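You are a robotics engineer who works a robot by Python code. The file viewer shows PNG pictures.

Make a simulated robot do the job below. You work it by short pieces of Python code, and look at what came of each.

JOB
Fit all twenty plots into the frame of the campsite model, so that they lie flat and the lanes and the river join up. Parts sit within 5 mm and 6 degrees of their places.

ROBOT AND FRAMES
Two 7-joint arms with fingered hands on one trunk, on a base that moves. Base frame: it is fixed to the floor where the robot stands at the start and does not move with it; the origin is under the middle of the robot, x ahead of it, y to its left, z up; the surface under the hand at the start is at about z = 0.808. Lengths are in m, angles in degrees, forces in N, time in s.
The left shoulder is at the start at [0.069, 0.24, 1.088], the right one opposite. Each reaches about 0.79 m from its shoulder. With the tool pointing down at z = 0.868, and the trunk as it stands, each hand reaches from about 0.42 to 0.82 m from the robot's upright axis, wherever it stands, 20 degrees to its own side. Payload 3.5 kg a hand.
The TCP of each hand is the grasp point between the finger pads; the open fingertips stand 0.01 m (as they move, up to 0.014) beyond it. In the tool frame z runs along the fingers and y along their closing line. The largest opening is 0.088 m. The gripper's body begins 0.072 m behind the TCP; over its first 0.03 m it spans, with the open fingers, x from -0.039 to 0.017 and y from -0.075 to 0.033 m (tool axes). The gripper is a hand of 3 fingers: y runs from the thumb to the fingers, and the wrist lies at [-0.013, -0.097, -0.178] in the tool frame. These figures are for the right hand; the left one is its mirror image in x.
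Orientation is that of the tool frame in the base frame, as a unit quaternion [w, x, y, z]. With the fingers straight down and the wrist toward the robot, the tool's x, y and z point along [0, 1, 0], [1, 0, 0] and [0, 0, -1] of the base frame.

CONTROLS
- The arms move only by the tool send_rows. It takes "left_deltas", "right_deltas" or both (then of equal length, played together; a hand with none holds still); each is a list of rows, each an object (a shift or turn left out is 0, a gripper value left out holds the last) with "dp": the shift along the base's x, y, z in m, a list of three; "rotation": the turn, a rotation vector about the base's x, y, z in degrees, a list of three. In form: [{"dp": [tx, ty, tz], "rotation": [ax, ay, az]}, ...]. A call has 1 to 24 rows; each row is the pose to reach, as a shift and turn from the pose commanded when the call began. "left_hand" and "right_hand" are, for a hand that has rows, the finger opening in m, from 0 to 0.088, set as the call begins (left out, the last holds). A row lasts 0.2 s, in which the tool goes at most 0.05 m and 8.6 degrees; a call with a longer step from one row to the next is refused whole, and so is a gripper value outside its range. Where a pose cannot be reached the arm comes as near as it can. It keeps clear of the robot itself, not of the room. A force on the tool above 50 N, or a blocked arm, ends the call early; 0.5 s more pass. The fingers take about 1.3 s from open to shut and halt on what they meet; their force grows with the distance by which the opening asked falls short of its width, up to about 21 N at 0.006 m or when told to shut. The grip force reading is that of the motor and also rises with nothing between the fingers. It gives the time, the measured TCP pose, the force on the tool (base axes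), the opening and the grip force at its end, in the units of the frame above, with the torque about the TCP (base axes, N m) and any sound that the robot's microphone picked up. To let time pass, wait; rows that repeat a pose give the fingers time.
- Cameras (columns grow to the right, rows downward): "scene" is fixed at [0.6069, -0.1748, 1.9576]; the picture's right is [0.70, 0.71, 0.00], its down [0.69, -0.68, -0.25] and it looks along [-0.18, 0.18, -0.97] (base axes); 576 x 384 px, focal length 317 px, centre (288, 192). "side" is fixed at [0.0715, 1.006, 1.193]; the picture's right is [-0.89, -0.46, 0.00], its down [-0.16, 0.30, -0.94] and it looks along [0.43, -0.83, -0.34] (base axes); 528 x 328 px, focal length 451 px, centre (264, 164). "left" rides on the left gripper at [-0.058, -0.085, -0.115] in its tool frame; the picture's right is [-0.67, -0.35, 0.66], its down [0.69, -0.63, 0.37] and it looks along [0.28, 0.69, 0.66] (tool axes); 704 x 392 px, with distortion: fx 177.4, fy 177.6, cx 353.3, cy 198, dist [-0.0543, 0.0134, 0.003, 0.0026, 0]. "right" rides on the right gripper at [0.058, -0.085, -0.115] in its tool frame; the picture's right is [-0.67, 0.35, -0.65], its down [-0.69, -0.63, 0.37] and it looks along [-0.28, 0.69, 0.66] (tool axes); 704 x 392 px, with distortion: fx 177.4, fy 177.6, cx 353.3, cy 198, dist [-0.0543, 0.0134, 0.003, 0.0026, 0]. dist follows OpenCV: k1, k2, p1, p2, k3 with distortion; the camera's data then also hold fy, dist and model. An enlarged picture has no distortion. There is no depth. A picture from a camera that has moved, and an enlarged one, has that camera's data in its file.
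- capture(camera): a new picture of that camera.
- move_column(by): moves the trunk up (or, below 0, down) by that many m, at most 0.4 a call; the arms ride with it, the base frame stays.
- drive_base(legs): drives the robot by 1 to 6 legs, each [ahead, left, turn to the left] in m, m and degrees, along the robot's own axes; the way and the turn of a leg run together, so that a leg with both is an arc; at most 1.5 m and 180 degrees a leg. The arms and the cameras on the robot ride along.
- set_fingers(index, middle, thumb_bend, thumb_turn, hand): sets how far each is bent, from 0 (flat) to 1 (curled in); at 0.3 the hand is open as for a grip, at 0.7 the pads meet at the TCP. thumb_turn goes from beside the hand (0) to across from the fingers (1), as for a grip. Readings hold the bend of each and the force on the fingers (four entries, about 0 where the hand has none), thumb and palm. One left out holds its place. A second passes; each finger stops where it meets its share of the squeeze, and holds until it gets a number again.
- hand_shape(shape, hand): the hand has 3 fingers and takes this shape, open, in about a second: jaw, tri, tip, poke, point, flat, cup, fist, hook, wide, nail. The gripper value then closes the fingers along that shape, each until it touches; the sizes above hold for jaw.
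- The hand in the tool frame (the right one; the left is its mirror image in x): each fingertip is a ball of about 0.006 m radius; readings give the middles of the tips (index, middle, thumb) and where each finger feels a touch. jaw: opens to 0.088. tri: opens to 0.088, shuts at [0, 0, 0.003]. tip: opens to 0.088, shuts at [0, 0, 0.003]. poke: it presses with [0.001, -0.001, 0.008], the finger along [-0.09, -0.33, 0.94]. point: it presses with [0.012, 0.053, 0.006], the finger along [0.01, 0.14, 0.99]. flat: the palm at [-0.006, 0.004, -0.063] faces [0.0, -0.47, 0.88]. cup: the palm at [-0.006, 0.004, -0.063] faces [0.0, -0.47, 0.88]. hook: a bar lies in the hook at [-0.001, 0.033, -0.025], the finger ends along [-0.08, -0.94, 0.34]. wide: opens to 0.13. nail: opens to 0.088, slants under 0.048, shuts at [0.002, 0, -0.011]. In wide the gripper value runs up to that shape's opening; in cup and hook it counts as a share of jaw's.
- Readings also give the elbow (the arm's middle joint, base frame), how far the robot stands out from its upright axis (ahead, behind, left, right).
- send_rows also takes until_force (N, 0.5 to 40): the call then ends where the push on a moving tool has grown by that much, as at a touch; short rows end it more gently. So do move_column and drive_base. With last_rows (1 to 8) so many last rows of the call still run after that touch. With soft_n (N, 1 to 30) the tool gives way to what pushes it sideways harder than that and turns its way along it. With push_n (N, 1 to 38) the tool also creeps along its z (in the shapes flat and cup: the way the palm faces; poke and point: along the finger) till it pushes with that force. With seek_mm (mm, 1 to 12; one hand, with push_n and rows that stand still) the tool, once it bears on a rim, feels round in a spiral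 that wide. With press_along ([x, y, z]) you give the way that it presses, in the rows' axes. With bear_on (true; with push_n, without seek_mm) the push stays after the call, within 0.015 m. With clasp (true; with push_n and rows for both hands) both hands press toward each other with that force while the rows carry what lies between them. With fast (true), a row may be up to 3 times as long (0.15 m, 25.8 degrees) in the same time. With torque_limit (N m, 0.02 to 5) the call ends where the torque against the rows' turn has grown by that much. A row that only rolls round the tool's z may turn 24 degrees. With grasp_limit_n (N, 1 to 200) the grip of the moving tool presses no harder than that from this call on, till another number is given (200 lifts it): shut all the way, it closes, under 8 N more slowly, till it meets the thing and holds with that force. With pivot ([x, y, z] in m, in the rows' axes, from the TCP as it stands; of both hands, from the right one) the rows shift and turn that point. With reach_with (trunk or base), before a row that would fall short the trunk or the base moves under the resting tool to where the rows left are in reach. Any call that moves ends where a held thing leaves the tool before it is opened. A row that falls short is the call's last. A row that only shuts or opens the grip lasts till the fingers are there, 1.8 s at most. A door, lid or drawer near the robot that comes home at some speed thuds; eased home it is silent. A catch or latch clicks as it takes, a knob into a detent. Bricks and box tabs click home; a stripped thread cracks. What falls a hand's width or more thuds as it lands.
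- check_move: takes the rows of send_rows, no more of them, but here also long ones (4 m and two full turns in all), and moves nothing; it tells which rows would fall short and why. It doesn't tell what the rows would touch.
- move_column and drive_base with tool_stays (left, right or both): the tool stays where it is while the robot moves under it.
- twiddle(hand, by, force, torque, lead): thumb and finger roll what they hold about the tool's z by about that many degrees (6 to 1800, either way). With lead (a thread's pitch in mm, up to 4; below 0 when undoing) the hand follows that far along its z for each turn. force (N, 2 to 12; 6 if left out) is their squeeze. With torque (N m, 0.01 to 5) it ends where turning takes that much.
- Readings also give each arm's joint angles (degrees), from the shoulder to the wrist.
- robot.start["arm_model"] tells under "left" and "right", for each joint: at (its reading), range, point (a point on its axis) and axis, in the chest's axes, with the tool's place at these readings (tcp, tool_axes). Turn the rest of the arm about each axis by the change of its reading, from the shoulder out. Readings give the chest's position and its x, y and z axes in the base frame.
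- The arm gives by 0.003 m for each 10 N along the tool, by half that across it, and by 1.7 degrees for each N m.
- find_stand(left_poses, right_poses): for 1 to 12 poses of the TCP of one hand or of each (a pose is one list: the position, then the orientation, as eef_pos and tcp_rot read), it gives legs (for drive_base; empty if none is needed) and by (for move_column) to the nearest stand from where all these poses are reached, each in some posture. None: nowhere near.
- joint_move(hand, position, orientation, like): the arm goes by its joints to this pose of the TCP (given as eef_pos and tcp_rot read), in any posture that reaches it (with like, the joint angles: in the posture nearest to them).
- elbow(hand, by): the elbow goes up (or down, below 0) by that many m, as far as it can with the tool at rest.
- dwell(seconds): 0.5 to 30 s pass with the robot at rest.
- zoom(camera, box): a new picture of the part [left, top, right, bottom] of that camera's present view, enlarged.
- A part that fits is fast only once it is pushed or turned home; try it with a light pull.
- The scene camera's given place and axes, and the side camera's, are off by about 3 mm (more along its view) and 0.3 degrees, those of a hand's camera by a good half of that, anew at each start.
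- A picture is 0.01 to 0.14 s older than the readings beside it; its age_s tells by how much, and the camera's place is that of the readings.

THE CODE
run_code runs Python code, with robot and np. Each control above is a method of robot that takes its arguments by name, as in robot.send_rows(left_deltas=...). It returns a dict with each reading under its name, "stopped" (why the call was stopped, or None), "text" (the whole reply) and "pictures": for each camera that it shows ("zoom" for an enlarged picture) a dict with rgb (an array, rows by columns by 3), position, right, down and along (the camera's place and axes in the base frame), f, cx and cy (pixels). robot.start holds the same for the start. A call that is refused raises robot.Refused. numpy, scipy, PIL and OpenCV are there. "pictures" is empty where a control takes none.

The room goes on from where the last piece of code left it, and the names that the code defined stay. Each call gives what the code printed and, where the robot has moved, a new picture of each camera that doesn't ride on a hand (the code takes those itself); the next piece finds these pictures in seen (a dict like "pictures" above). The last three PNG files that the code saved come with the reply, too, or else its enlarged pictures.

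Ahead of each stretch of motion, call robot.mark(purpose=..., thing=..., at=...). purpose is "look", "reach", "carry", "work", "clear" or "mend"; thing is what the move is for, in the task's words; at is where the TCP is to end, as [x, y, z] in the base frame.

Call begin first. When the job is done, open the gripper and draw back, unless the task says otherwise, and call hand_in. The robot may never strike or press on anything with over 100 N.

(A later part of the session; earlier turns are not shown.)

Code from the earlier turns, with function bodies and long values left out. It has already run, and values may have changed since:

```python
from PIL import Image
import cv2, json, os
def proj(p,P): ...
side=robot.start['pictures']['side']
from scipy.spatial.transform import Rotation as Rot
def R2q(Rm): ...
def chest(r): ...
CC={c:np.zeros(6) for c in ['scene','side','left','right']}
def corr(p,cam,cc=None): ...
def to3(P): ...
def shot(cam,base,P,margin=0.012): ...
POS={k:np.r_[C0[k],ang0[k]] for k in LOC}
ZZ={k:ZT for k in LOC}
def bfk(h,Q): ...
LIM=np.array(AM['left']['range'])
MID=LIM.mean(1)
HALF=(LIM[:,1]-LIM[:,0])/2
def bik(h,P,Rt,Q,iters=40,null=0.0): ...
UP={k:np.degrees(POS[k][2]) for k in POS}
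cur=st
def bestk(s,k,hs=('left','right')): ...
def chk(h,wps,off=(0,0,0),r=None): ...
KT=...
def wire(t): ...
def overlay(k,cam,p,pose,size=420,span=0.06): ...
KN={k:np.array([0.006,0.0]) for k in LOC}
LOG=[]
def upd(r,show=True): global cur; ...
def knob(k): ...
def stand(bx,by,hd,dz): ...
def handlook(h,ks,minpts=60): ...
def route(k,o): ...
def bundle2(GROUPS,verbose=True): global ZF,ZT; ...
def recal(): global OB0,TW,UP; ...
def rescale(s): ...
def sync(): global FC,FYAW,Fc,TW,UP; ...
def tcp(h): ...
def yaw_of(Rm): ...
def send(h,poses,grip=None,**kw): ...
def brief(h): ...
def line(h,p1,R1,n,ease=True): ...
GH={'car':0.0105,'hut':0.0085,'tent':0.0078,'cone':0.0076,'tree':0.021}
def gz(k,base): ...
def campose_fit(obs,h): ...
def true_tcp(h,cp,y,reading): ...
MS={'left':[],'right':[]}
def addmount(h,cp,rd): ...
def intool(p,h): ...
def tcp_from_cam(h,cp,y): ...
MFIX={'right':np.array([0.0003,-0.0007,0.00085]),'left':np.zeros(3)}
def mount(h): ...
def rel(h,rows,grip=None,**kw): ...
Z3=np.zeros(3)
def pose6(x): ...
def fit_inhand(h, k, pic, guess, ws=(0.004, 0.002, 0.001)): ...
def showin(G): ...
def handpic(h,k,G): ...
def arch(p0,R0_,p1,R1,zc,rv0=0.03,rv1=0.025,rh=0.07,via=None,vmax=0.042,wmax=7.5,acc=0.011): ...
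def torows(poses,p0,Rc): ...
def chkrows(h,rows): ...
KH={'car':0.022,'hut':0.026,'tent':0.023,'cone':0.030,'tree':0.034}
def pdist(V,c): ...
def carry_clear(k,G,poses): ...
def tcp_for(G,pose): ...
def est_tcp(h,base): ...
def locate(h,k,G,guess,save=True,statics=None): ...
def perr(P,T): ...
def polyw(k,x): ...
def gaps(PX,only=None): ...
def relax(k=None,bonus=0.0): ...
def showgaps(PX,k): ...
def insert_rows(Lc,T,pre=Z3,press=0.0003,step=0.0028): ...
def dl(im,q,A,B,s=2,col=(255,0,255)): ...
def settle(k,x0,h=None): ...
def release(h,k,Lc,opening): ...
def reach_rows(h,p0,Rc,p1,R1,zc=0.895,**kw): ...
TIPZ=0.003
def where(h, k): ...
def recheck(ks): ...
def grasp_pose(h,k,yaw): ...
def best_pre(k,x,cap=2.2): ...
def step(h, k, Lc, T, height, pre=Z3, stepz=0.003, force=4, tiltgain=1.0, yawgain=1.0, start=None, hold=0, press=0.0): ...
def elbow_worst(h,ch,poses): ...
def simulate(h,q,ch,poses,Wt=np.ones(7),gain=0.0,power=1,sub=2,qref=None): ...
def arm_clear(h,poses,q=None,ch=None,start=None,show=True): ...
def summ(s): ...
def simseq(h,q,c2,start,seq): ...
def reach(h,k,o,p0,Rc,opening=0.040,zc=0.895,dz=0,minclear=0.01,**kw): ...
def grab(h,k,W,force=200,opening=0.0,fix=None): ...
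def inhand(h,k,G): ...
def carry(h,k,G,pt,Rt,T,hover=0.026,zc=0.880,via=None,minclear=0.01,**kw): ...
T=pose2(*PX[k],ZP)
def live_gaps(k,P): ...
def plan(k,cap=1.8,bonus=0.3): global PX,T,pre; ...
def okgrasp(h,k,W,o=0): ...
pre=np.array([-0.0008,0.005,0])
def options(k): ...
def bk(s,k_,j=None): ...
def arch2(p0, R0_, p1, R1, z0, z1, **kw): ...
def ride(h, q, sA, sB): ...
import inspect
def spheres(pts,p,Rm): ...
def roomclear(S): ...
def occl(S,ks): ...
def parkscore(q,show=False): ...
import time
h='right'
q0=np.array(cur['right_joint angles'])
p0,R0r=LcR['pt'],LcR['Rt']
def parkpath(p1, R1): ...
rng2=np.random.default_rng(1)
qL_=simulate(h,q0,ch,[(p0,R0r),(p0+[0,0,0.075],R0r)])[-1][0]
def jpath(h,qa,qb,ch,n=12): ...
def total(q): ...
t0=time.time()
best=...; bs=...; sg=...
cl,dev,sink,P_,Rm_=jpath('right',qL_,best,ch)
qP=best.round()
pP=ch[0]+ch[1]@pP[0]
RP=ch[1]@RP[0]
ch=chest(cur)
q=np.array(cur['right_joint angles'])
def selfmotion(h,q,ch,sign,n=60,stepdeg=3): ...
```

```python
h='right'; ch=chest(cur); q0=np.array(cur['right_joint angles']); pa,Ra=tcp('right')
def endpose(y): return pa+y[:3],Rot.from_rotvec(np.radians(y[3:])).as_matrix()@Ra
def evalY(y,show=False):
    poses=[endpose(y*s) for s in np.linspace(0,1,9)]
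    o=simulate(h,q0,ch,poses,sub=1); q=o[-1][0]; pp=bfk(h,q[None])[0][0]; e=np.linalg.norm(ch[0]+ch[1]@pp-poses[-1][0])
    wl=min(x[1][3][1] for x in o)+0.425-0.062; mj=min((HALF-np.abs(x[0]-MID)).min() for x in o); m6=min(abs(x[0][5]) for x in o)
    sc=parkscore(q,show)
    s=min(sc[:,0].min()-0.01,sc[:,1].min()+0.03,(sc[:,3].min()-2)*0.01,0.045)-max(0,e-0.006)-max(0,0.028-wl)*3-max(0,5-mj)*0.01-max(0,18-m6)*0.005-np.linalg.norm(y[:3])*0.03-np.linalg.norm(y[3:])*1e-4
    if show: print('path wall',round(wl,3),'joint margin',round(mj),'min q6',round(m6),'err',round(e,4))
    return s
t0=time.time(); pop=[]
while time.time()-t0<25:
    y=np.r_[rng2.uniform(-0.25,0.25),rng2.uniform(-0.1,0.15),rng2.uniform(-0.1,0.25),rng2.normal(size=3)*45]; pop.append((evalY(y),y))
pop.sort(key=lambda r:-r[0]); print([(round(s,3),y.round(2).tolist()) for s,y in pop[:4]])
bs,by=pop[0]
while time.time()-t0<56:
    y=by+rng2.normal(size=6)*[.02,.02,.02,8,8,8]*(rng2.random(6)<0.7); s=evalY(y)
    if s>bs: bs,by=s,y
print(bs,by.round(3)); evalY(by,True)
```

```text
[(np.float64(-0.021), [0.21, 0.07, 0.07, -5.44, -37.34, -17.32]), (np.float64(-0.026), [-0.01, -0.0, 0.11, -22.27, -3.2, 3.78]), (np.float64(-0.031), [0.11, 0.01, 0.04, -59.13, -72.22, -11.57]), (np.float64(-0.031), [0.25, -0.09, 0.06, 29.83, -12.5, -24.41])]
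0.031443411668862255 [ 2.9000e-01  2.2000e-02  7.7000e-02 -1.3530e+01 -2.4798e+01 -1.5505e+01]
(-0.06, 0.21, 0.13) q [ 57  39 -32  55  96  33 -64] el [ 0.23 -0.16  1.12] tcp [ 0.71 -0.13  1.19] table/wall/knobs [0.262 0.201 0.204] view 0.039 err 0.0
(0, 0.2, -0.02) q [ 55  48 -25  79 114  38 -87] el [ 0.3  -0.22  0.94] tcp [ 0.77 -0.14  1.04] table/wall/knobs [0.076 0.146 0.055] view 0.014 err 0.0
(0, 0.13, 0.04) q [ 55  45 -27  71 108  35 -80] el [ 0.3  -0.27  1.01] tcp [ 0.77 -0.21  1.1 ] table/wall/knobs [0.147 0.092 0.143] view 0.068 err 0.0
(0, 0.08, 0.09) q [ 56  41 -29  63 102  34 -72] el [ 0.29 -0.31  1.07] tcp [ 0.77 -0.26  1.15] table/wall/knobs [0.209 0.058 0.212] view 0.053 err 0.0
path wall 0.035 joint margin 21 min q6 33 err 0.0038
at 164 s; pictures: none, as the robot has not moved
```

```python
_,_,pts,axs=bfk(h,q0[None]); fa=ch[1]@axs[0,4]; wr=ch[0]+ch[1]@pts[0,5]; print('forearm axis',fa.round(2),'wrist',wr.round(2))
def twostage(ang,dp,show=True):
    poses=[]
    for s in np.linspace(0,1,9):
        dR=Rot.from_rotvec(fa*np.radians(ang)*s).as_matrix(); poses.append((wr+dR@(pa-wr)+np.array(dp)*s,dR@Ra))
    o=simulate(h,q0,ch,poses,sub=1); q=o[-1][0]; print('after rows',q.round().astype(int),o[-1][1][3].round(3),'tcp',poses[-1][0].round(2),'min wall',round(min(x[1][3][1] for x in o)+0.425-0.062,3))
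    sm=selfmotion(h,q,ch,-1,80)
    for qq,el,e in sm[::6]+sm[-1:]: print('   ',qq.round().astype(int),el.round(3),round(e,4))
    return poses,sm
for ang,dp in ((-50,[0,0,0]),(-80,[0,0,0]),(-60,[0.03,0.02,0.02])):
    print(ang,dp); poses,sm=twostage(ang,dp)
```

```text
forearm axis [ 0.75  0.59 -0.3 ] wrist [ 0.22 -0.19  1.14]
-50 [0, 0, 0]
after rows [ -6  83  -6 127  88  30 -61] [-0.02  -0.331  1.187] tcp [ 0.41 -0.1   1.16] min wall 0.03
    [ -6  81  -5 127  89  28 -61] [-0.022 -0.329  1.179] 0.0
    [ -7  71   2 127  89  15 -61] [-0.032 -0.317  1.128] 0.0
    [ -6  60   7 127  92   3 -61] [-0.035 -0.295  1.08 ] 0.0
    [ -5  58   8 127 104   0 -73] [-0.035 -0.29   1.073] 0.0
    [ -5  58   8 127 117   0 -86] [-0.035 -0.29   1.072] 0.0
    [ -5  58   8 127 129   0 -99] [-0.035 -0.29   1.072] 0.0
    [  -5   58    8  127  142    0 -111] [-0.035 -0.289  1.071] 0.0
    [  -5   58    8  127  155    0 -124] [-0.035 -0.289  1.071] 0.0
    [  -5   58    8  127  164    0 -134] [-0.035 -0.289  1.071] 0.0023
    [  -5   58    8  127  164    0 -134] [-0.035 -0.289  1.071] 0.0025
    [  -5   58    8  127  164    0 -134] [-0.035 -0.289  1.071] 0.0025
    [  -5   58    8  127  164    0 -134] [-0.035 -0.289  1.071] 0.0025
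    [  -5   58    8  127  164    0 -134] [-0.035 -0.289  1.071] 0.0025
    [  -5   58    8  127  164    0 -134] [-0.035 -0.289  1.071] 0.0025
    [  -5   58    8  127  164    0 -134] [-0.035 -0.289  1.071] 0.0025
-80 [0, 0, 0]
after rows [ -5  87  -9 127  53  35 -56] [-0.015 -0.332  1.205] tcp [ 0.38 -0.06  1.18] min wall 0.03
    [ -5  86  -8 127  52  34 -54] [-0.017 -0.332  1.199] 0.0
    [ -7  79  -3 127  43  27 -43] [-0.025 -0.327  1.167] 0.0
    [ -7  74   0 127  31  23 -32] [-0.029 -0.321  1.142] 0.0
    [ -7  70   2 127  19  20 -19] [-0.032 -0.315  1.123] 0.0
    [ -6  66   4 127   6  19  -7] [-0.034 -0.308  1.107] 0.0
    [ -6  63   6 127  -6  19   5] [-0.034 -0.301  1.093] 0.0
    [ -6  60   7 127 -20  19  17] [-0.034 -0.294  1.078] 0.0
    [ -5  56   9 127 -33  21  28] [-0.034 -0.284  1.063] 0.0
    [ -4  52  11 127 -46  24  39] [-0.032 -0.272  1.046] 0.0
    [ -3  47  13 127 -60  29  48] [-0.029 -0.254  1.025] 0.0
    [ -1  40  16 127 -72  36  54] [-0.022 -0.229  1.001] 0.0
    [  2  32  20 127 -84  46  58] [-0.01  -0.197  0.977] 0.0
    [  5  23  25 128 -94  57  58] [ 0.006 -0.159  0.957] 0.0
    [   9   15   30  128 -103   68   56] [ 0.026 -0.119  0.945] 0.0
    [  10   13   30  128 -104   70   56] [ 0.03  -0.113  0.944] 0.0
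-60 [0.03, 0.02, 0.02]
after rows [  8  80 -13 125  89  24 -67] [ 0.015 -0.325  1.174] tcp [ 0.43 -0.07  1.19] min wall 0.03
    [  7  79 -11 125  89  22 -67] [ 0.014 -0.324  1.166] 0.0
    [  5  68  -3 125  90   9 -67] [ 0.009 -0.31   1.117] 0.0
    [  5  61   1 125  97   1 -72] [ 0.008 -0.295  1.086] 0.0
    [  5  61   1 125 109   0 -85] [ 0.008 -0.294  1.084] 0.0
    [  5  61   1 125 122   0 -98] [ 0.008 -0.294  1.084] 0.0
    [   5   61    1  125  135    0 -110] [ 0.008 -0.294  1.083] 0.0
    [   5   61    1  125  148    0 -123] [ 0.008 -0.294  1.083] 0.0
    [   5   61    1  125  160    0 -136] [ 0.008 -0.294  1.083] 0.0
    [   5   61    1  125  164    0 -140] [ 0.008 -0.294  1.083] 0.0025
    [   5   61    1  125  164    0 -140] [ 0.008 -0.294  1.083] 0.0025
    [   5   61    1  125  164    0 -140] [ 0.008 -0.294  1.083] 0.0025
    [   5   61    1  125  164    0 -140] [ 0.008 -0.294  1.083] 0.0025
    [   5   61    1  125  164    0 -140] [ 0.008 -0.294  1.083] 0.0025
    [   5   61    1  125  164    0 -140] [ 0.008 -0.294  1.083] 0.0025
    [   5   61    1  125  164    0 -140] [ 0.008 -0.294  1.083] 0.0025
at 164 s; pictures: none, as the robot has not moved
```

```python
sh=ch[0]+ch[1]@pts[0,1]; ax=(wr-sh)/np.linalg.norm(wr-sh); print(sh.round(2),ax.round(2))
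def endpose(y):
    dR=Rot.from_rotvec(np.radians(y[3:])).as_matrix(); return wr+dR@(pa-wr)+y[:3],dR@Ra
def evalY(y,show=False):
    poses=[endpose(y*s) for s in np.linspace(0,1,11)]
    o=simulate(h,q0,ch,poses,sub=1); q=o[-1][0]; pp=bfk(h,q[None])[0][0]; e=np.linalg.norm(ch[0]+ch[1]@pp-poses[-1][0])
    wl=min(min(x[1][3][1] for x in o)+0.425-0.062,min(p[1] for p,_ in poses)+0.425-0.08); mj=min((HALF-np.abs(x[0]-MID)).min() for x in o); m6=min(abs(x[0][5]) for x in o)
    sc=parkscore(q,show)
    s=min(sc[:,0].min()-0.01,sc[:,1].min()+0.03,(sc[:,3].min()-2)*0.01,0.04)-max(0,e-0.006)-max(0,0.028-wl)*3-max(0,5-mj)*0.01-max(0,15-m6)*0.005-np.linalg.norm(y[:3])*0.03-np.linalg.norm(y[3:])*1e-4-max(0,poses[-1][0][0]-0.6)
    if show: print('path wall',round(wl,3),'joint margin',round(mj),'min q6',round(m6),'err',round(e,4))
    return s
for a in (-60,-100,-140,60,100):
    y=np.r_[0,0,0,ax*a]; o=simulate(h,q0,ch,[endpose(y*s) for s in np.linspace(0,1,11)],sub=1); print(a,o[-1][0].round().astype(int),o[-1][1][3].round(2),endpose(y)[0].round(2))
t0=time.time(); pop=[]
while time.time()-t0<22:
    y=np.r_[rng2.uniform(-0.05,0.2),rng2.uniform(-0.08,0.1),rng2.uniform(-0.05,0.15),rng2.normal(size=3)*50+ax*rng2.uniform(-110,110)]
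    if np.linalg.norm(y[3:])<175: pop.append((evalY(y),y))
pop.sort(key=lambda r:-r[0]); print([(round(s,3),y.round(2).tolist()) for s,y in pop[:4]])
bs,by=pop[0]
while time.time()-t0<54:
    y=by+rng2.normal(size=6)*[.02,.02,.02,8,8,8]*(rng2.random(6)<0.7); s=evalY(y)
    if s>bs: bs,by=s,y
print(bs,by.round(3)); evalY(by,True); print(endpose(by)[1].round(2))
```

```text
[-0.03 -0.03  1.23] [ 0.82 -0.5  -0.29]
-60 [  44  104  -70  131  164   36 -136] [ 0.02 -0.32  1.3 ] [ 0.36 -0.19  0.99]
-100 [  74  108 -101  135  164   53 -172] [ 0.01 -0.32  1.32] [ 0.31 -0.26  0.97]
-140 [  51  119  -73  138  164   55 -172] [-0.03 -0.31  1.35] [ 0.28 -0.33  1.  ]
60 [ -6  63   5 127 122  60 -39] [-0.03 -0.3   1.09] [ 0.41 -0.23  1.21]
100 [ -3  46  13 127 117  75 -28] [-0.03 -0.25  1.02] [ 0.37 -0.31  1.22]
[(np.float64(-0.009), [0.04, 0.05, -0.04, 41.57, -105.59, 11.8]), (np.float64(-0.017), [0.13, 0.05, 0.07, 111.96, -33.14, -26.2]), (np.float64(-0.028), [0.17, 0.07, 0.1, 19.74, -69.33, -12.3]), (np.float64(-0.029), [0.14, 0.05, 0.07, 52.91, -69.06, 6.16])]
0.019416275808869038 [ 5.0000e-03  2.1000e-02 -2.2000e-02  3.2863e+01 -1.1701e+02 -5.8500e-01]
(-0.06, 0.21, 0.13) q [  1  30  15 128  22  98 -14] el [-0.02 -0.19  0.97] tcp [ 0.16 -0.21  1.31] table/wall/knobs [0.214 0.173 0.186] view 0.129 err 0.0
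(0, 0.2, -0.02) q [  0  31  23 139  28  97 -16] el [ 0.05 -0.21  0.81] tcp [ 0.22 -0.22  1.16] table/wall/knobs [0.052 0.156 0.044] view 0.187 err 0.0
(0, 0.13, 0.04) q [  0  31  20 134  25  97 -15] el [ 0.05 -0.27  0.88] tcp [ 0.22 -0.29  1.22] table/wall/knobs [0.102 0.089 0.128] view 0.216 err 0.0
(0, 0.08, 0.09) q [  0  30  17 131  24  97 -15] el [ 0.04 -0.32  0.93] tcp [ 0.22 -0.34  1.27] table/wall/knobs [0.143 0.042 0.193] view 0.118 err 0.0
path wall 0.032 joint margin 16 min q6 44 err 0.0038
[[-0.52 -0.84  0.13]
 [ 0.85 -0.53  0.  ]
 [ 0.06  0.11  0.99]]
at 164 s; pictures: none, as the robot has not moved
```

```python
t0=time.time()
while time.time()-t0<40:
    y=by+rng2.normal(size=6)*[.015,.015,.015,6,6,6]*(rng2.random(6)<0.7); s=evalY(y)
    if s>bs: bs,by=s,y
print(bs,by.round(3)); evalY(by,True); print(endpose(by)[1].round(2))
n=19; v=np.minimum(1,np.minimum(np.arange(n)+1,n-np.arange(n)-0.3)/3.5); ss=np.cumsum(v)/v.sum()
poses=[endpose(by*s) for s in ss]; rows=torows(poses,pa,Ra); print('max step',np.linalg.norm(by[3:])*np.diff(ss).max(),max(np.linalg.norm(a[0]-b[0]) for a,b in zip(rows[1:],rows[:-1])))
print(chkrows('right',rows)); print(np.array([p for p,_ in poses])[::3].round(2))
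```

```text
0.025973659965648495 [-0.0000e+00 -2.0000e-03 -2.5000e-02  5.6790e+00 -1.3198e+02 -1.2988e+01]
(-0.06, 0.21, 0.13) q [  0  27  21 126   0 113 -34] el [-0.02 -0.18  0.96] tcp [ 0.11 -0.19  1.29] table/wall/knobs [0.214 0.183 0.188] view 0.15 err 0.0
(0, 0.2, -0.02) q [ -1  29  29 137   6 113 -36] el [ 0.04 -0.2   0.81] tcp [ 0.17 -0.2   1.14] table/wall/knobs [0.053 0.163 0.053] view 0.206 err 0.0
(0, 0.13, 0.04) q [ -1  29  25 133   4 113 -35] el [ 0.04 -0.27  0.87] tcp [ 0.17 -0.27  1.2 ] table/wall/knobs [0.104 0.096 0.135] view 0.218 err 0.0
(0, 0.08, 0.09) q [  0  28  23 129   2 113 -34] el [ 0.04 -0.31  0.92] tcp [ 0.17 -0.32  1.25] table/wall/knobs [0.145 0.05  0.199] view 0.123 err 0.0
path wall 0.031 joint margin 17 min q6 45 err 0.0039
[[-0.1  -0.99 -0.05]
 [ 0.99 -0.1  -0.01]
 [ 0.   -0.05  1.  ]]
max step 8.20823127415085 0.029760851789330207
OK
[[ 0.42 -0.15  1.11]
 [ 0.42 -0.16  1.17]
 [ 0.39 -0.17  1.25]
 [ 0.32 -0.18  1.3 ]
 [ 0.24 -0.19  1.33]
 [ 0.16 -0.19  1.31]
 [ 0.12 -0.19  1.29]]
at 164 s; pictures: scene, side
```

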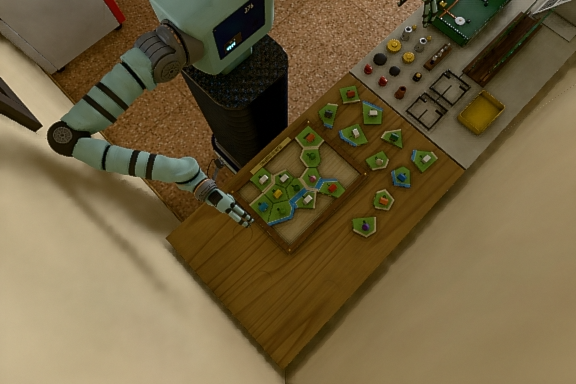

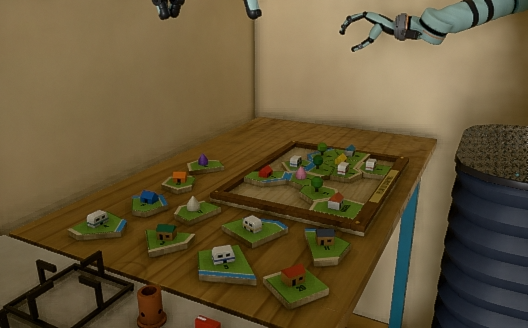

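```python
y=np.array([0.005,0.012,-0.024,20,-122,-7.]); print(evalY(y,True))
n=18; v=np.minimum(1,np.minimum(np.arange(n)+1,n-np.arange(n)-0.3)/3.5); ss=np.cumsum(v)/v.sum()
poses=[endpose(y*s) for s in ss]; rows=torows(poses,pa,Ra); mx=np.linalg.norm(y[3:])*np.diff(ss).max(); c=chkrows('right',rows); print(mx,c)
if c=='OK' and mx<8.5:
    robot.mark(purpose='clear',thing='right arm, out of the way of the plots',at=[float(v) for v in poses[-1][0]])
    rel('right',rows); print(cur['stands out']); parkscore(np.array(cur['right_joint angles']),True)
```

```text
(-0.06, 0.21, 0.13) q [  0  30  17 127  14 103 -24] el [-0.02 -0.19  0.97] tcp [ 0.14 -0.2   1.31] table/wall/knobs [0.215 0.174 0.188] view 0.137 err 0.0
(0, 0.2, -0.02) q [ -1  31  25 137  19 103 -26] el [ 0.04 -0.21  0.82] tcp [ 0.2  -0.21  1.16] table/wall/knobs [0.053 0.155 0.048] view 0.192 err 0.0
(0, 0.13, 0.04) q [  0  31  21 133  17 103 -25] el [ 0.04 -0.28  0.88] tcp [ 0.2  -0.28  1.22] table/wall/knobs [0.104 0.088 0.133] view 0.212 err 0.0
(0, 0.08, 0.09) q [  0  30  19 130  15 103 -24] el [ 0.04 -0.32  0.93] tcp [ 0.2  -0.33  1.27] table/wall/knobs [0.146 0.041 0.197] view 0.118 err 0.0
path wall 0.032 joint margin 17 min q6 44 err 0.0038
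0.017663755053566994
8.161821474379995 OK
t=167.7 right p=[ 0.1487 -0.1977  1.3045] yaw=-160.32 tilt=[-166.95  -59.53] F=[-0.3, 0.9, 0.1] gap=0.0386 gf=0.1 q=[  0  30  17 127  14 103 -23] el=[-0.02 -0.19  0.97] stop=None
[0.464, 0.259, 0.605, 0.463]
(-0.06, 0.21, 0.13) q [  0  30  17 127  14 103 -23] el [-0.02 -0.19  0.97] tcp [ 0.14 -0.2   1.31] table/wall/knobs [0.216 0.175 0.189] view 0.138 err 0.0
(0, 0.2, -0.02) q [ -1  31  25 138  20 103 -26] el [ 0.04 -0.21  0.82] tcp [ 0.2  -0.21  1.16] table/wall/knobs [0.054 0.156 0.047] view 0.195 err 0.0
(0, 0.13, 0.04) q [ -1  31  22 134  17 102 -25] el [ 0.04 -0.27  0.88] tcp [ 0.2  -0.28  1.22] table/wall/knobs [0.106 0.089 0.133] view 0.213 err 0.0
(0, 0.08, 0.09) q [ -1  30  19 130  16 102 -24] el [ 0.04 -0.32  0.93] tcp [ 0.2  -0.33  1.27] table/wall/knobs [0.147 0.042 0.197] view 0.12 err 0.0
at 168 s; pictures: scene, side
```

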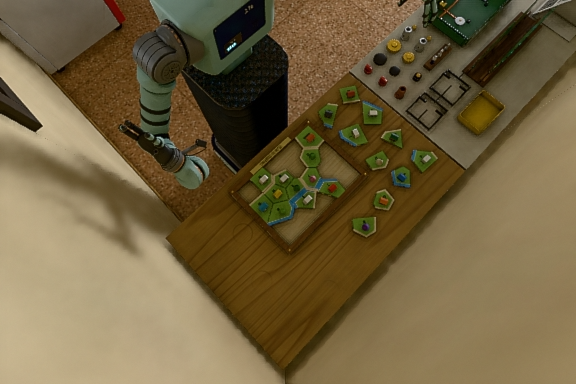

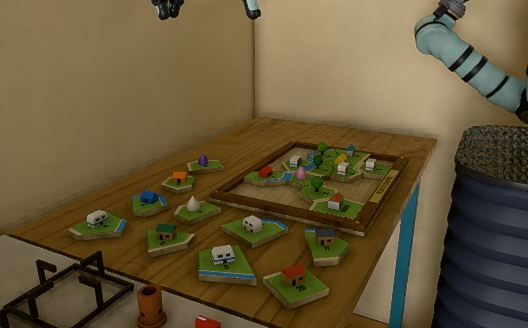

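```python
for L in LOG[:8]: print(L['clock'],np.round(L['right_joint angles']).astype(int),L['right_eef_pos'],np.round(L['left_joint angles']).astype(int))
h='left'; ch=chest(cur); q0=np.array(cur['left_joint angles']); pa,Ra=tcp('left'); print(q0,pa)
for qq,el,e in selfmotion('left',q0,ch,-1,120)[::8]: print(qq.round().astype(int),el.round(3),round(e,4))
k=11; p1,R1=grasp_pose(h,k,UP[k]); print(p1,UP[k])
poses=arch(pa,Ra,p1,R1,0.895); o=simulate(h,q0,ch,[(pa,Ra)]+poses)
for (qq,pts_),(p,_) in list(zip(o,poses))[::2]: print(qq.round().astype(int),pts_[3].round(2),p.round(2))
```

```text
1.9 [ 131   44  -76  119 -129  111 -112] [0.4039, 0.155, 1.0813] [  -7   90   50  126  120 -102   66]
3.6 [ 132   44  -90  114 -118   93 -108] [0.4074, 0.1558, 1.1689] [ -9  98  37 121 114 -87  60]
7.2 [ 69  56 -71  61  81 -50  46] [0.6653, -0.2061, 0.898] [ -8  98  36 121 114 -88  61]
9.5 [ 65  50 -71  54  77 -44  43] [0.6651, -0.2048, 0.8415] [ -8  98  36 121 114 -88  61]
10.0 [ 65  50 -71  54  77 -43  43] [0.6652, -0.2041, 0.8374] [ -8  98  36 121 114 -88  61]
11.9 [ 65  50 -71  54  77 -43  43] [0.6652, -0.2044, 0.8373] [ -8  98  36 121 114 -88  61]
15.2 [  67   51  -83  119   74 -116  159] [0.4427, -0.039, 0.8621] [ -8  98  36 121 114 -88  60]
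17.4 [  68   48  -84  115   77 -121  165] [0.4434, -0.0378, 0.8502] [ -8  98  36 121 114 -88  61]
[ -5.3 101.3  28.6 118.9 113.5 -83.6  58.7] [0.3408 0.6031 1.1846]
[ -3 101  27 119 114 -85  59] [-0.005  0.741  1.296] 0.0
[ 12  92  19 120 114 -98  64] [0.014 0.746 1.253] 0.0
[  21   80   18  121  116 -115   70] [0.044 0.74  1.201] 0.0
[  27   69   20  121  120 -133   78] [0.077 0.723 1.158] 0.0
[  31   61   22  121  128 -151   88] [0.104 0.703 1.13 ] 0.0
[0.28378266 0.36227941 0.82308962] -59.57821599090883
[ -5 101  28 120 113 -82  58] [-0.01  0.74  1.3 ] [0.34 0.6  1.18]
[ -5 100  22 126 108 -74  54] [-0.01  0.74  1.29] [0.33 0.57 1.14]
[  8 106  -3 132  98 -55  47] [0.   0.74 1.31] [0.32 0.53 1.09]
[ 19  89 -17 136  89 -63  44] [0.03 0.74 1.23] [0.31 0.48 1.04]
[ 21  77 -27 136  81 -66  37] [0.05 0.73 1.16] [0.3  0.44 0.99]
[ 22  66 -36 133  75 -67  27] [0.07 0.71 1.11] [0.29 0.39 0.93]
[ 21  57 -42 127  71 -64  17] [0.07 0.68 1.07] [0.28 0.36 0.88]
[ 18  53 -44 121  66 -60  10] [0.06 0.67 1.05] [0.28 0.36 0.84]
[ 17  52 -45 118  65 -58   8] [0.06 0.67 1.04] [0.28 0.36 0.82]
at 168 s; pictures: none, as the robot has not moved
```

```python
import types
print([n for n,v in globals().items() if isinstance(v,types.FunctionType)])
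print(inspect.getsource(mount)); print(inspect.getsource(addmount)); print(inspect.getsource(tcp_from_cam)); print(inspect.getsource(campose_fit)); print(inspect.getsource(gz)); print(MFIX,GH,TIPZ,KH)
for i in range(6):
    qq=q0+rng2.normal(size=7)*1.0; pp,RR,_,_=bfk(h,qq[None]); o=simulate(h,qq,ch,[(pa,Ra)]+poses,sub=4); print(o[-1][0].round().astype(int),o[-1][1][3].round(2),max(np.abs(a[0]-b[0]).max() for a,b in zip(o[1:],o[:-1])).round())
print(len(poses),chkrows(h,torows(poses,pa,Ra)))
o=simulate(h,q0,ch,[(pa,Ra)]+poses,sub=4)
for (qq,pts_),(p,_) in list(zip(o,poses)): print(qq.round().astype(int),pts_[3].round(2),p.round(2))
```

```text
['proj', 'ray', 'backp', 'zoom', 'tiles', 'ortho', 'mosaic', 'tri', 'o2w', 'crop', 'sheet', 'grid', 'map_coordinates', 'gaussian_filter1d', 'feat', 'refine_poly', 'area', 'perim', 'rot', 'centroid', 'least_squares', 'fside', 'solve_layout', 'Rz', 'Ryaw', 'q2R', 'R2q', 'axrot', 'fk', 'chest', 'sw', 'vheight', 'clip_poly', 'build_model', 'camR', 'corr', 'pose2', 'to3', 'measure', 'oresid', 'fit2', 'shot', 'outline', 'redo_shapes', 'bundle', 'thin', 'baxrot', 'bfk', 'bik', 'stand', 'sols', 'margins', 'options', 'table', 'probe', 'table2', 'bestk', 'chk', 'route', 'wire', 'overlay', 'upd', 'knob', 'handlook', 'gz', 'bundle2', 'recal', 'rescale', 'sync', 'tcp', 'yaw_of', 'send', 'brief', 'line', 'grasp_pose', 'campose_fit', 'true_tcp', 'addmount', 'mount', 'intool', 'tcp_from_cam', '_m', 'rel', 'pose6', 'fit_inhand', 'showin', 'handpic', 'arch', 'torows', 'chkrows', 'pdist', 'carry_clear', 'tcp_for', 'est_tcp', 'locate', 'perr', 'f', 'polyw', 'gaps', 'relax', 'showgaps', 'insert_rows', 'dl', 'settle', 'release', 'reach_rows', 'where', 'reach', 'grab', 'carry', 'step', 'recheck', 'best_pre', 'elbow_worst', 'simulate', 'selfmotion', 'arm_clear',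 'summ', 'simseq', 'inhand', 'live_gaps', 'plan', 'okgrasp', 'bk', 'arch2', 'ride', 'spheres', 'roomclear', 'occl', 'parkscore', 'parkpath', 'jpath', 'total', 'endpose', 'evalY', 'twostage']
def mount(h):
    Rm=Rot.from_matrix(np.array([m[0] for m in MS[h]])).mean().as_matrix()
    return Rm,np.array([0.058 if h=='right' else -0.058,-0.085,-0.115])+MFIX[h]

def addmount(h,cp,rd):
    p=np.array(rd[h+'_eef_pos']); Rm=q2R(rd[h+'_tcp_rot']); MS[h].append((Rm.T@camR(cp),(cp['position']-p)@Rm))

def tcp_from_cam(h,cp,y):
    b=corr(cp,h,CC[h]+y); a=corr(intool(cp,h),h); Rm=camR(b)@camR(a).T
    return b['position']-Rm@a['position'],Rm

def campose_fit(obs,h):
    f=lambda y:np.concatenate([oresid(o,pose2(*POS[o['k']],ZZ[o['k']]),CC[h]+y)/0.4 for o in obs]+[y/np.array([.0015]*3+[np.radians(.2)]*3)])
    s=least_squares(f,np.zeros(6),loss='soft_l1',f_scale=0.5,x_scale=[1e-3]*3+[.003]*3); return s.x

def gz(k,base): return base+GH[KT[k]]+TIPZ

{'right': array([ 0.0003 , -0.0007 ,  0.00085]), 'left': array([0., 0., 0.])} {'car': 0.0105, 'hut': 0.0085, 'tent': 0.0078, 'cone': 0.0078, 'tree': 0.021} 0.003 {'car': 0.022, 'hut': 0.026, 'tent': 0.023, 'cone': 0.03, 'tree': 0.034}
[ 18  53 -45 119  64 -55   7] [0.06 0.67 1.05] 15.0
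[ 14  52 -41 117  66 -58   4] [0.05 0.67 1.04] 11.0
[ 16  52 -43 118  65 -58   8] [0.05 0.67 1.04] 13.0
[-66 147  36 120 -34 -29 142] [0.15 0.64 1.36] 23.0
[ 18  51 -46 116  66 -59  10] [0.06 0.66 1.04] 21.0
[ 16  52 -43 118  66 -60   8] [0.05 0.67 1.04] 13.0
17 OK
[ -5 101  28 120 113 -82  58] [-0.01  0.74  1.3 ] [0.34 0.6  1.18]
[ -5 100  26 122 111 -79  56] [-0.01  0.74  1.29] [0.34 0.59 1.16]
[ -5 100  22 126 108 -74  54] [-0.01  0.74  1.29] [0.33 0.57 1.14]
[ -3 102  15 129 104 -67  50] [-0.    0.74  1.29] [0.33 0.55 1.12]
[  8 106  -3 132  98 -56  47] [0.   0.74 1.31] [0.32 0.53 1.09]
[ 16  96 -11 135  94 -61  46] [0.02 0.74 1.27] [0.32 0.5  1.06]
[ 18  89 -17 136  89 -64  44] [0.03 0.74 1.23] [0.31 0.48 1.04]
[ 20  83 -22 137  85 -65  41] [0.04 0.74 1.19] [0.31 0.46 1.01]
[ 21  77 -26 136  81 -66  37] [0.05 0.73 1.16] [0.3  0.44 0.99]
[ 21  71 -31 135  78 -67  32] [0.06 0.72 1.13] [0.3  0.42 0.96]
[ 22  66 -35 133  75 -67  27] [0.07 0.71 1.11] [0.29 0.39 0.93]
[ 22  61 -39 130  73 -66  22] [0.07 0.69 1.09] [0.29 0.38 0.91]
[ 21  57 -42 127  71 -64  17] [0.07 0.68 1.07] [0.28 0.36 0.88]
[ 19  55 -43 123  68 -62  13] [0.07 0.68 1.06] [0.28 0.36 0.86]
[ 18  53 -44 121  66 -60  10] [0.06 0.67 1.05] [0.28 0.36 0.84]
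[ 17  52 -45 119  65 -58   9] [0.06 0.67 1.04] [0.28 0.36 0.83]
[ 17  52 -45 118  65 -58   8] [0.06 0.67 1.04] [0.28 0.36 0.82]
at 168 s; pictures: scene, side
```

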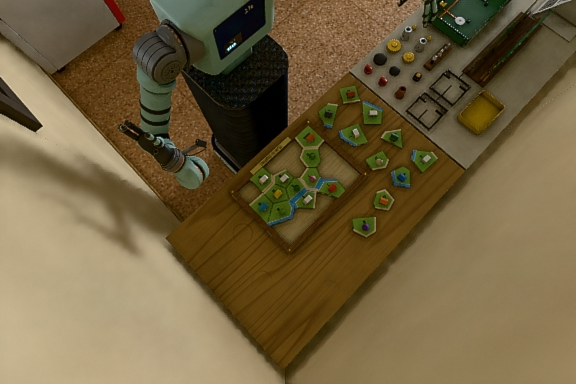

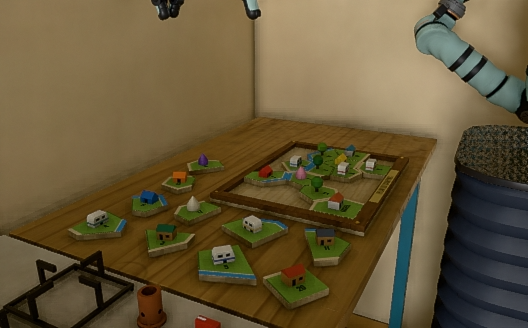

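```python
def arch_l(p0,R0_,p1,R1,zc,via=None,lag=0.0,**kw):
    # like arch, but the turn starts late
    P=arch(p0,R0_,p1,R1,zc,via=via,**kw); rv=Rot.from_matrix(R1@R0_.T).as_rotvec(); out=[]
    for p,Rm in P:
        s=np.linalg.norm(Rot.from_matrix(Rm@R0_.T).as_rotvec())/np.linalg.norm(rv); s2=s**(1+lag)
        out.append((p,Rot.from_rotvec(rv*s2).as_matrix()@R0_))
    return out
def robust(poses,n=5):
    ends=[];mx=0
    for i in range(n):
        qq=q0+rng2.normal(size=7)*1.2; o=simulate(h,qq,ch,[(pa,Ra)]+poses,sub=3); ends.append(o[-1][0]); mx=max(mx,max(np.abs(a[0]-b[0]).max() for a,b in zip(o[1:],o[:-1])))
    ends=np.array(ends); return ends.mean(0).round().astype(int),ends.std(0).max().round(1),round(mx,1)
for via in (None,[[0.34,0.58,1.02]],[[0.38,0.56,1.03]],[[0.40,0.52,1.05]],[[0.33,0.62,1.03]]):
    for lag in (0,0.7):
        P=arch_l(pa,Ra,p1,R1,0.895,via=via,lag=lag,vmax=0.04); rows=torows(P,pa,Ra); print(via,lag,len(P),robust(P),round(max(np.linalg.norm(a[1]-b[1]) for a,b in zip(rows[1:],rows[:-1])),1))
```

```text
None 0 17 (array([  0,  71, -28, 118,  46, -52,  35]), np.float64(54.4), np.float64(18.5)) 5.3
None 0.7 17 (array([-66, 147,  35, 120, -36, -30, 146]), np.float64(2.7), np.float64(20.4)) 7.8
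[[0.34, 0.58, 1.02]] 0 19 (array([ 15,  51, -42, 118,  66, -60,   7]), np.float64(3.4), np.float64(9.9)) 7.2
[[0.34, 0.58, 1.02]] 0.7 19 (array([ 19,  52, -48, 118,  64, -58,  10]), np.float64(2.9), np.float64(13.5)) 10.7
[[0.38, 0.56, 1.03]] 0 18 (array([-66, 147,  34, 119, -37, -33, 147]), np.float64(4.0), np.float64(21.8)) 7.2
[[0.38, 0.56, 1.03]] 0.7 18 (array([-66, 147,  34, 119, -35, -32, 145]), np.float64(2.3), np.float64(21.7)) 10.6
[[0.4, 0.52, 1.05]] 0 17 (array([-66, 147,  35, 120, -33, -31, 143]), np.float64(4.9), np.float64(18.2)) 6.5
[[0.4, 0.52, 1.05]] 0.7 17 (array([-66, 147,  34, 120, -37, -31, 147]), np.float64(4.2), np.float64(17.7)) 9.3
[[0.33, 0.62, 1.03]] 0 19 (array([ 12,  46, -36, 118,  68, -66,   4]), np.float64(2.8), np.float64(6.8)) 7.2
[[0.33, 0.62, 1.03]] 0.7 19 (array([ 15,  51, -41, 120,  64, -60,   8]), np.float64(2.7), np.float64(11.2)) 10.7
at 168 s; pictures: none, as the robot has not moved
```

```python
via=[[0.335,0.595,1.035]]; P=arch(pa,Ra,p1,R1,0.895,via=via); print(robust(P,8))
_,_,qq=arm_clear(h,P,start=(pa,Ra)); simseq(h,qq,ch,(p1,R1),[(11,0,'place'),(1,0,'both'),(17,-20,'both')])
print(KT[11],KN[11],POS[11],ZZ[11])
rb=robust(P,8)
if rb[1]<6:
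    W=reach(h,k,0,pa,Ra,opening=0.040,via=via); print(okgrasp(h,k,W))
```

```text
(array([ 15,  49, -41, 118,  68, -62,   6]), np.float64(2.9), np.float64(8.1))
arm: table 0.154 wall 0.825 knobs 0.122 joints 11 end [ 15  50 -42 118  66 -61   6] [0.05 0.66 1.03]
11 0 place arm: table 0.130 wall 0.632 knobs 0.113 joints 17 end [ 33  16 -47  95  30 -97  87] [0.14 0.49 0.98]
1 0 pick  arm: table 0.123 wall 0.632 knobs 0.099 joints 17 end [  27   -2  -18   83   16 -132  133] [0.11 0.42 0.96]
1 0 place arm: table 0.125 wall 0.621 knobs 0.103 joints 18 end [ 48  10 -45  67  32 -80  76] [0.21 0.45 1.03]
17 -20 pick  arm: table 0.153 wall 0.621 knobs 0.125 joints 34 end [ 50  25 -39  53  71 -54  -2] [0.22 0.52 1.06]
17 -20 place arm: table 0.132 wall 0.489 knobs 0.131 joints 20 end [ 38  -1 -67  89  29 -98  90] [0.15 0.39 0.99]
hut [0.006 0.   ] [ 0.28170959  0.36975954 -1.03983603] 0.8115896174005598
arm: table 0.154 wall 0.825 knobs 0.122 joints 11 end [ 15  50 -42 118  66 -61   6] [0.05 0.66 1.03]
t=172.6 left p=[0.2801 0.3621 0.8257] yaw=-59.37 tilt=[ 0.28 -0.16] F=[0.6, 1.1, 0.4] gap=0.0402 gf=0.0 q=[ 15  50 -42 118  65 -61   8] el=[0.05 0.67 1.03] stop=None
seen [(11, 151), (1, 122), (0, 221)] knob foot in tool [ 5.2  0.3 12. ] yaw diff 0.13
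tcp off plan [-3.71 -0.16  0.52]
False
at 173 s; pictures: scene, side, b.png
```

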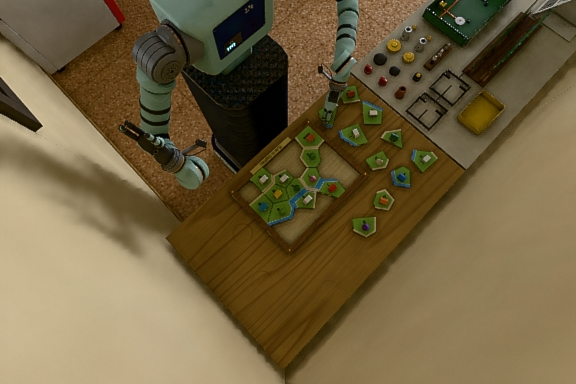

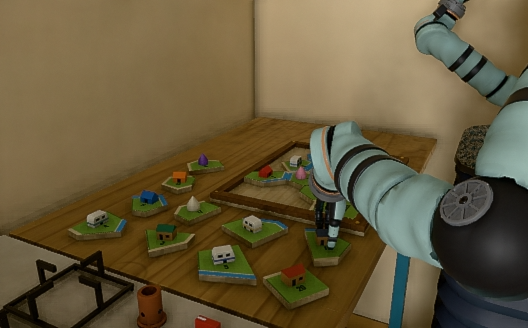

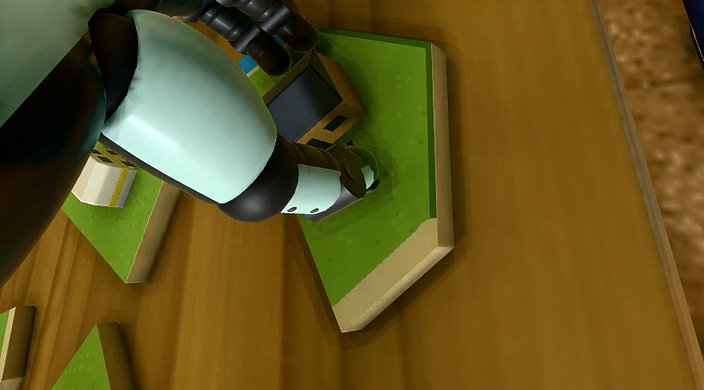

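```python
print(CC['left'],CC['right'],len(MS['left']))
base=robot.capture(camera=h)['pictures'][h]; tips=np.array(cur[h+'_fingertips']); print(tips)
pt,Rt=W[:2]
def circ(im,cp,c,r,col,sc=1):
    d=c-cp['position']; d/=np.linalg.norm(d); u=np.cross(d,[0.3,0.5,0.8]); u/=np.linalg.norm(u); v=np.cross(d,u)
    uv=proj(cp,np.array([c+r*(np.cos(a)*u+np.sin(a)*v) for a in np.linspace(0,2*np.pi,24,endpoint=False)]))
    for x,y in uv: cv2.circle(im,(int((x*sc+(sc-1)/2)*16),int((y*sc+(sc-1)/2)*16)),16,col,-1,cv2.LINE_AA,4)
tw=tips@Rt.T+pt
ph=shot(h,base,np.vstack([tw,tw+[0,0,0.012]]),0.012); cp=corr(intool(ph,h),h); im=cv2.resize(np.clip(ph['rgb']*2.2,0,255).astype(np.uint8),None,fx=2,fy=2,interpolation=cv2.INTER_CUBIC)
for t in tips: circ(im,cp,t,0.006,(255,0,0),2)
Image.fromarray(im).save('a.png')
ps=shot('side',side,np.vstack([tw,tw+[0,0,0.012]]),0.012); cp=corr(ps,'side'); im=cv2.resize(np.clip(ps['rgb']*2.2,0,255).astype(np.uint8),None,fx=2,fy=2,interpolation=cv2.INTER_CUBIC)
for t in tw: circ(im,cp,t,0.006,(255,0,0),2)
Image.fromarray(im).save('b.png')
print('reading',tcp(h)[0],'est',est_tcp(h,base)[0],'vision',pt)
```

```text
[-0.0011644  -0.00071456 -0.00277994 -0.00201313  0.00230744 -0.00072458] [ 0.00033831  0.00021567  0.00184618 -0.00050371  0.00053624 -0.00195538] 4
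[[-0.0049  0.026   0.0028]
 [ 0.0084  0.0258  0.0034]
 [-0.0003 -0.0255  0.0016]]
reading [0.2801 0.3621 0.8257] est [0.28062654 0.3625253  0.82490448] vision [0.28006932 0.36211702 0.8236107 ]
at 173 s; pictures: a.png, b.png
```

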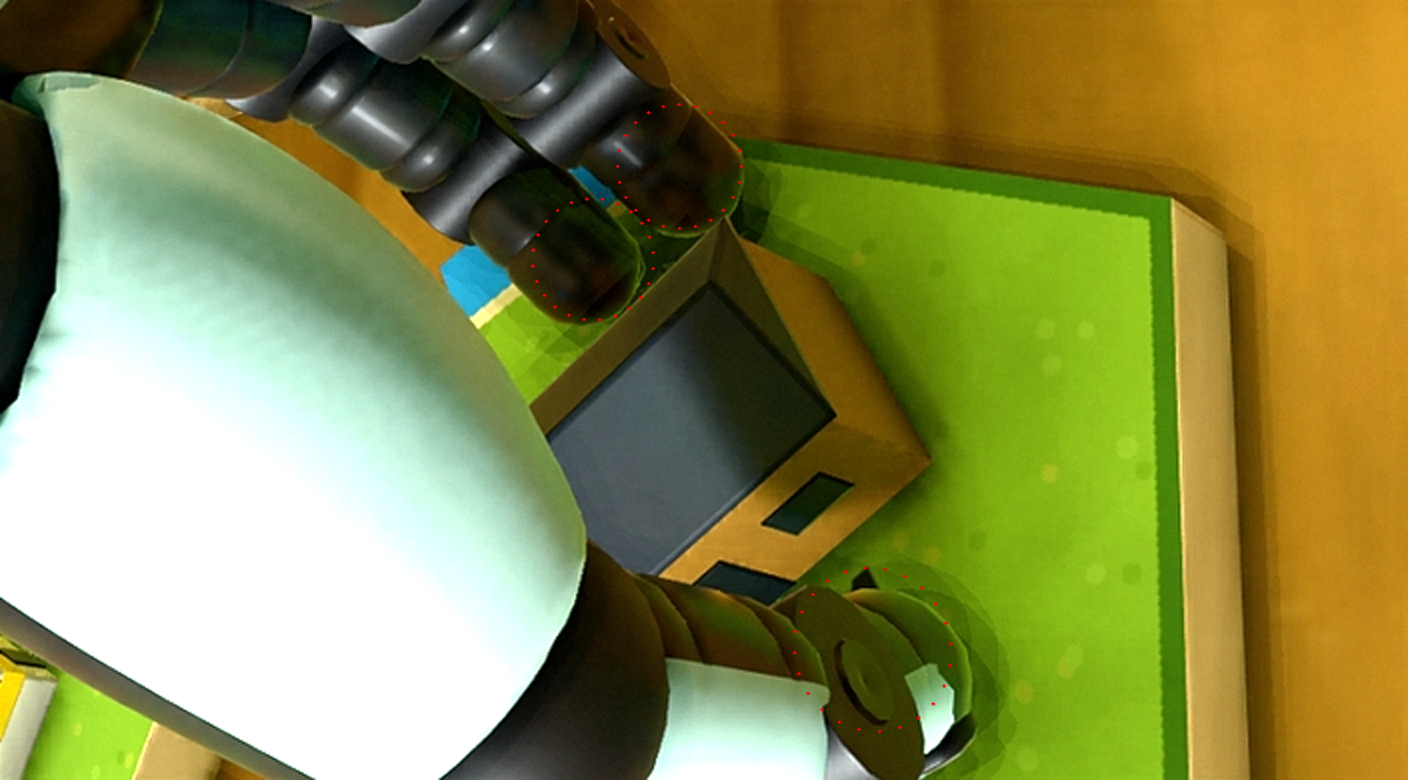

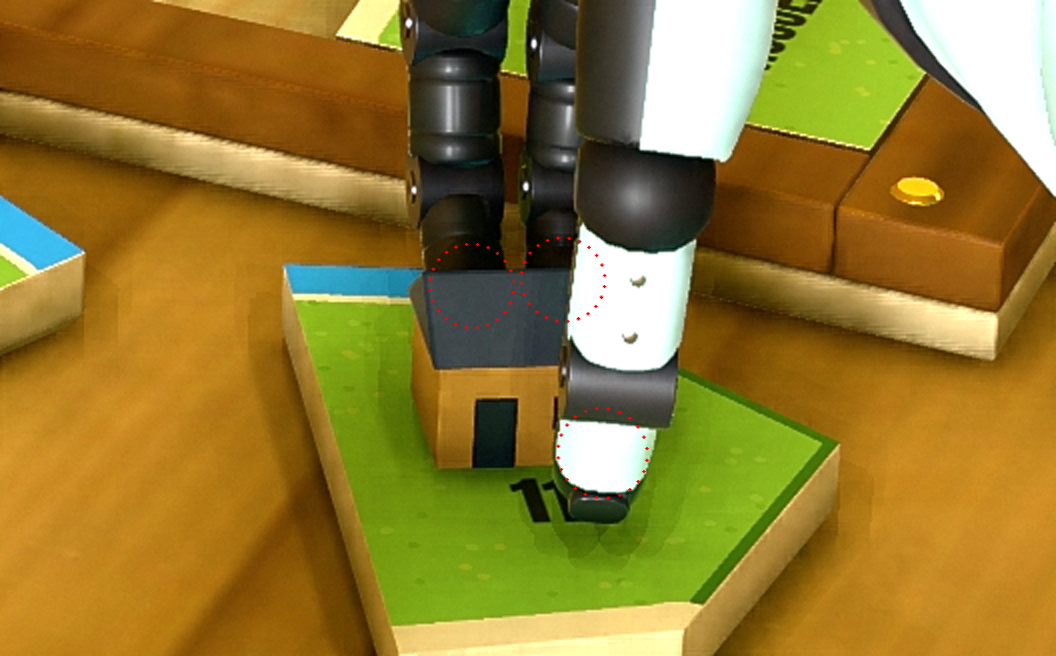

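```python
DIFF=[(est_tcp(h,base)[0]-pt)@Rt]
recheck([12]); plan(k)
G,pt,Rt=grab(h,k,W,force=6,fix=np.array([0.0034,0.0002,-0.0008]))
W2=where(h,k)
```

```text
12 moved [-0. -0.  0.] 202 0.07  off nominal [-0.11  0.24 -0.03]
gaps of 11 {0: [0.36, 0.52], 12: [0.73, 1.0], -1: [0.48, 0.46]} | later {1: [0.83, 0.78], 6: [0.88, 0.89]}
pre [ 2.5 -1.   0. ] clearance 1.31
t=173.2 left p=[0.2847 0.3622 0.8236] yaw=-59.37 tilt=[ 0.25 -0.05] F=[-0.4, 1.6, 0.0] gap=0.0402 gf=0.1 q=[ 16  50 -42 118  66 -60   7] el=[0.05 0.66 1.03] stop=None
t=174.7 left p=[0.2847 0.3623 0.8238] yaw=-59.37 tilt=[ 0.28 -0.16] F=[-0.5, 0.3, -0.1] gap=0.0195 gf=5.9 q=[ 16  50 -42 118  66 -60   7] el=[0.05 0.66 1.03] stop=None
[[-0.0054, 0.0146, 0.0033], [0.0095, 0.0145, 0.0027], [-0.0001, -0.0166, 0.0019]] [[-0.0047, 0.0099, 0.0026], [0.0085, 0.0102, 0.0039], [0.0004, -0.0118, 0.0021]] [2.5, 0.6, 0.0, 0.0, 3.2, 0.0]
in hand: t [ 2.21 -7.29 11.24] rot [-0.29 -0.05 -0.13]
in hand: t [ 2.26 -8.35 11.74] rot [-0.61 -0.04 -0.37]
160 0.022
seen [(11, 160), (1, 124), (0, 221)] knob foot in tool [ 2.4 -1.6 11.7] yaw diff 0.29
at 175 s; pictures: scene, side, b.png
```

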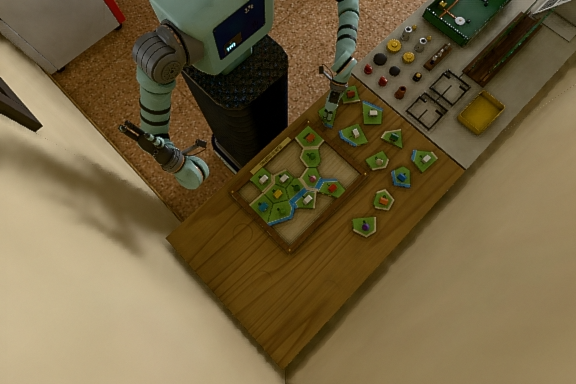

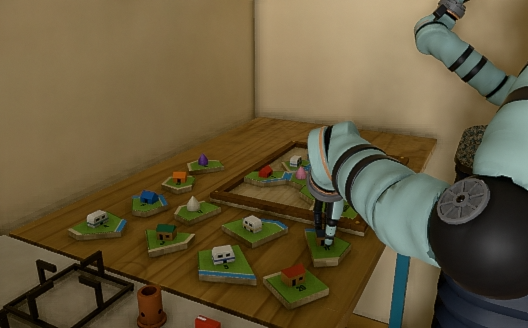

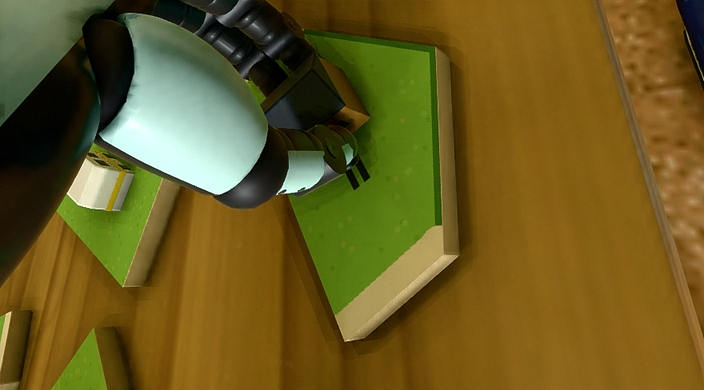

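```python
pt,Rt=W2
Lc=carry(h,k,G,pt,Rt,(T[0],T[1]+pre),hover=0.026)
```

```text
14 rows, clearance (np.float64(0.0194), 0) OK
arm: table 0.131 wall 0.628 knobs 0.114 joints 18 end [ 33  14 -46  93  30 -97  86] [0.14 0.48 0.98]
t=178.5 left p=[0.4142 0.2445 0.8577] yaw=-0.16 tilt=[ 0.73 -0.41] F=[1.1, 0.8, -0.6] gap=0.0193 gf=6.0 q=[  33   13  -43   97   32 -102   84] el=[0.15 0.48 0.98] stop=None
pts hand 161 0.04 [('scene', 132, np.float64(0.08)), ('side', 191, np.float64(0.12))] static [12, 7, 2, 8] tcp-read [ 0.1  0.5 -1.1]
in hand: t [ 2.33 -8.07 11.72] rot [ 0.16  1.35 -1.48]
off by mm [ 2.91  1.84 25.4 ] deg [ 0.93  0.98 -1.57]
tcp off plan [ 2.52  1.67 -0.57] [[-5.5, 14.2, 3.5], [9.5, 14.5, 2.7], [0.2, -15.4, 1.8]] [3.7, 1.1, 0.0, 0.0, 4.8, 0.0]
at 179 s; pictures: scene, side, a.png
```

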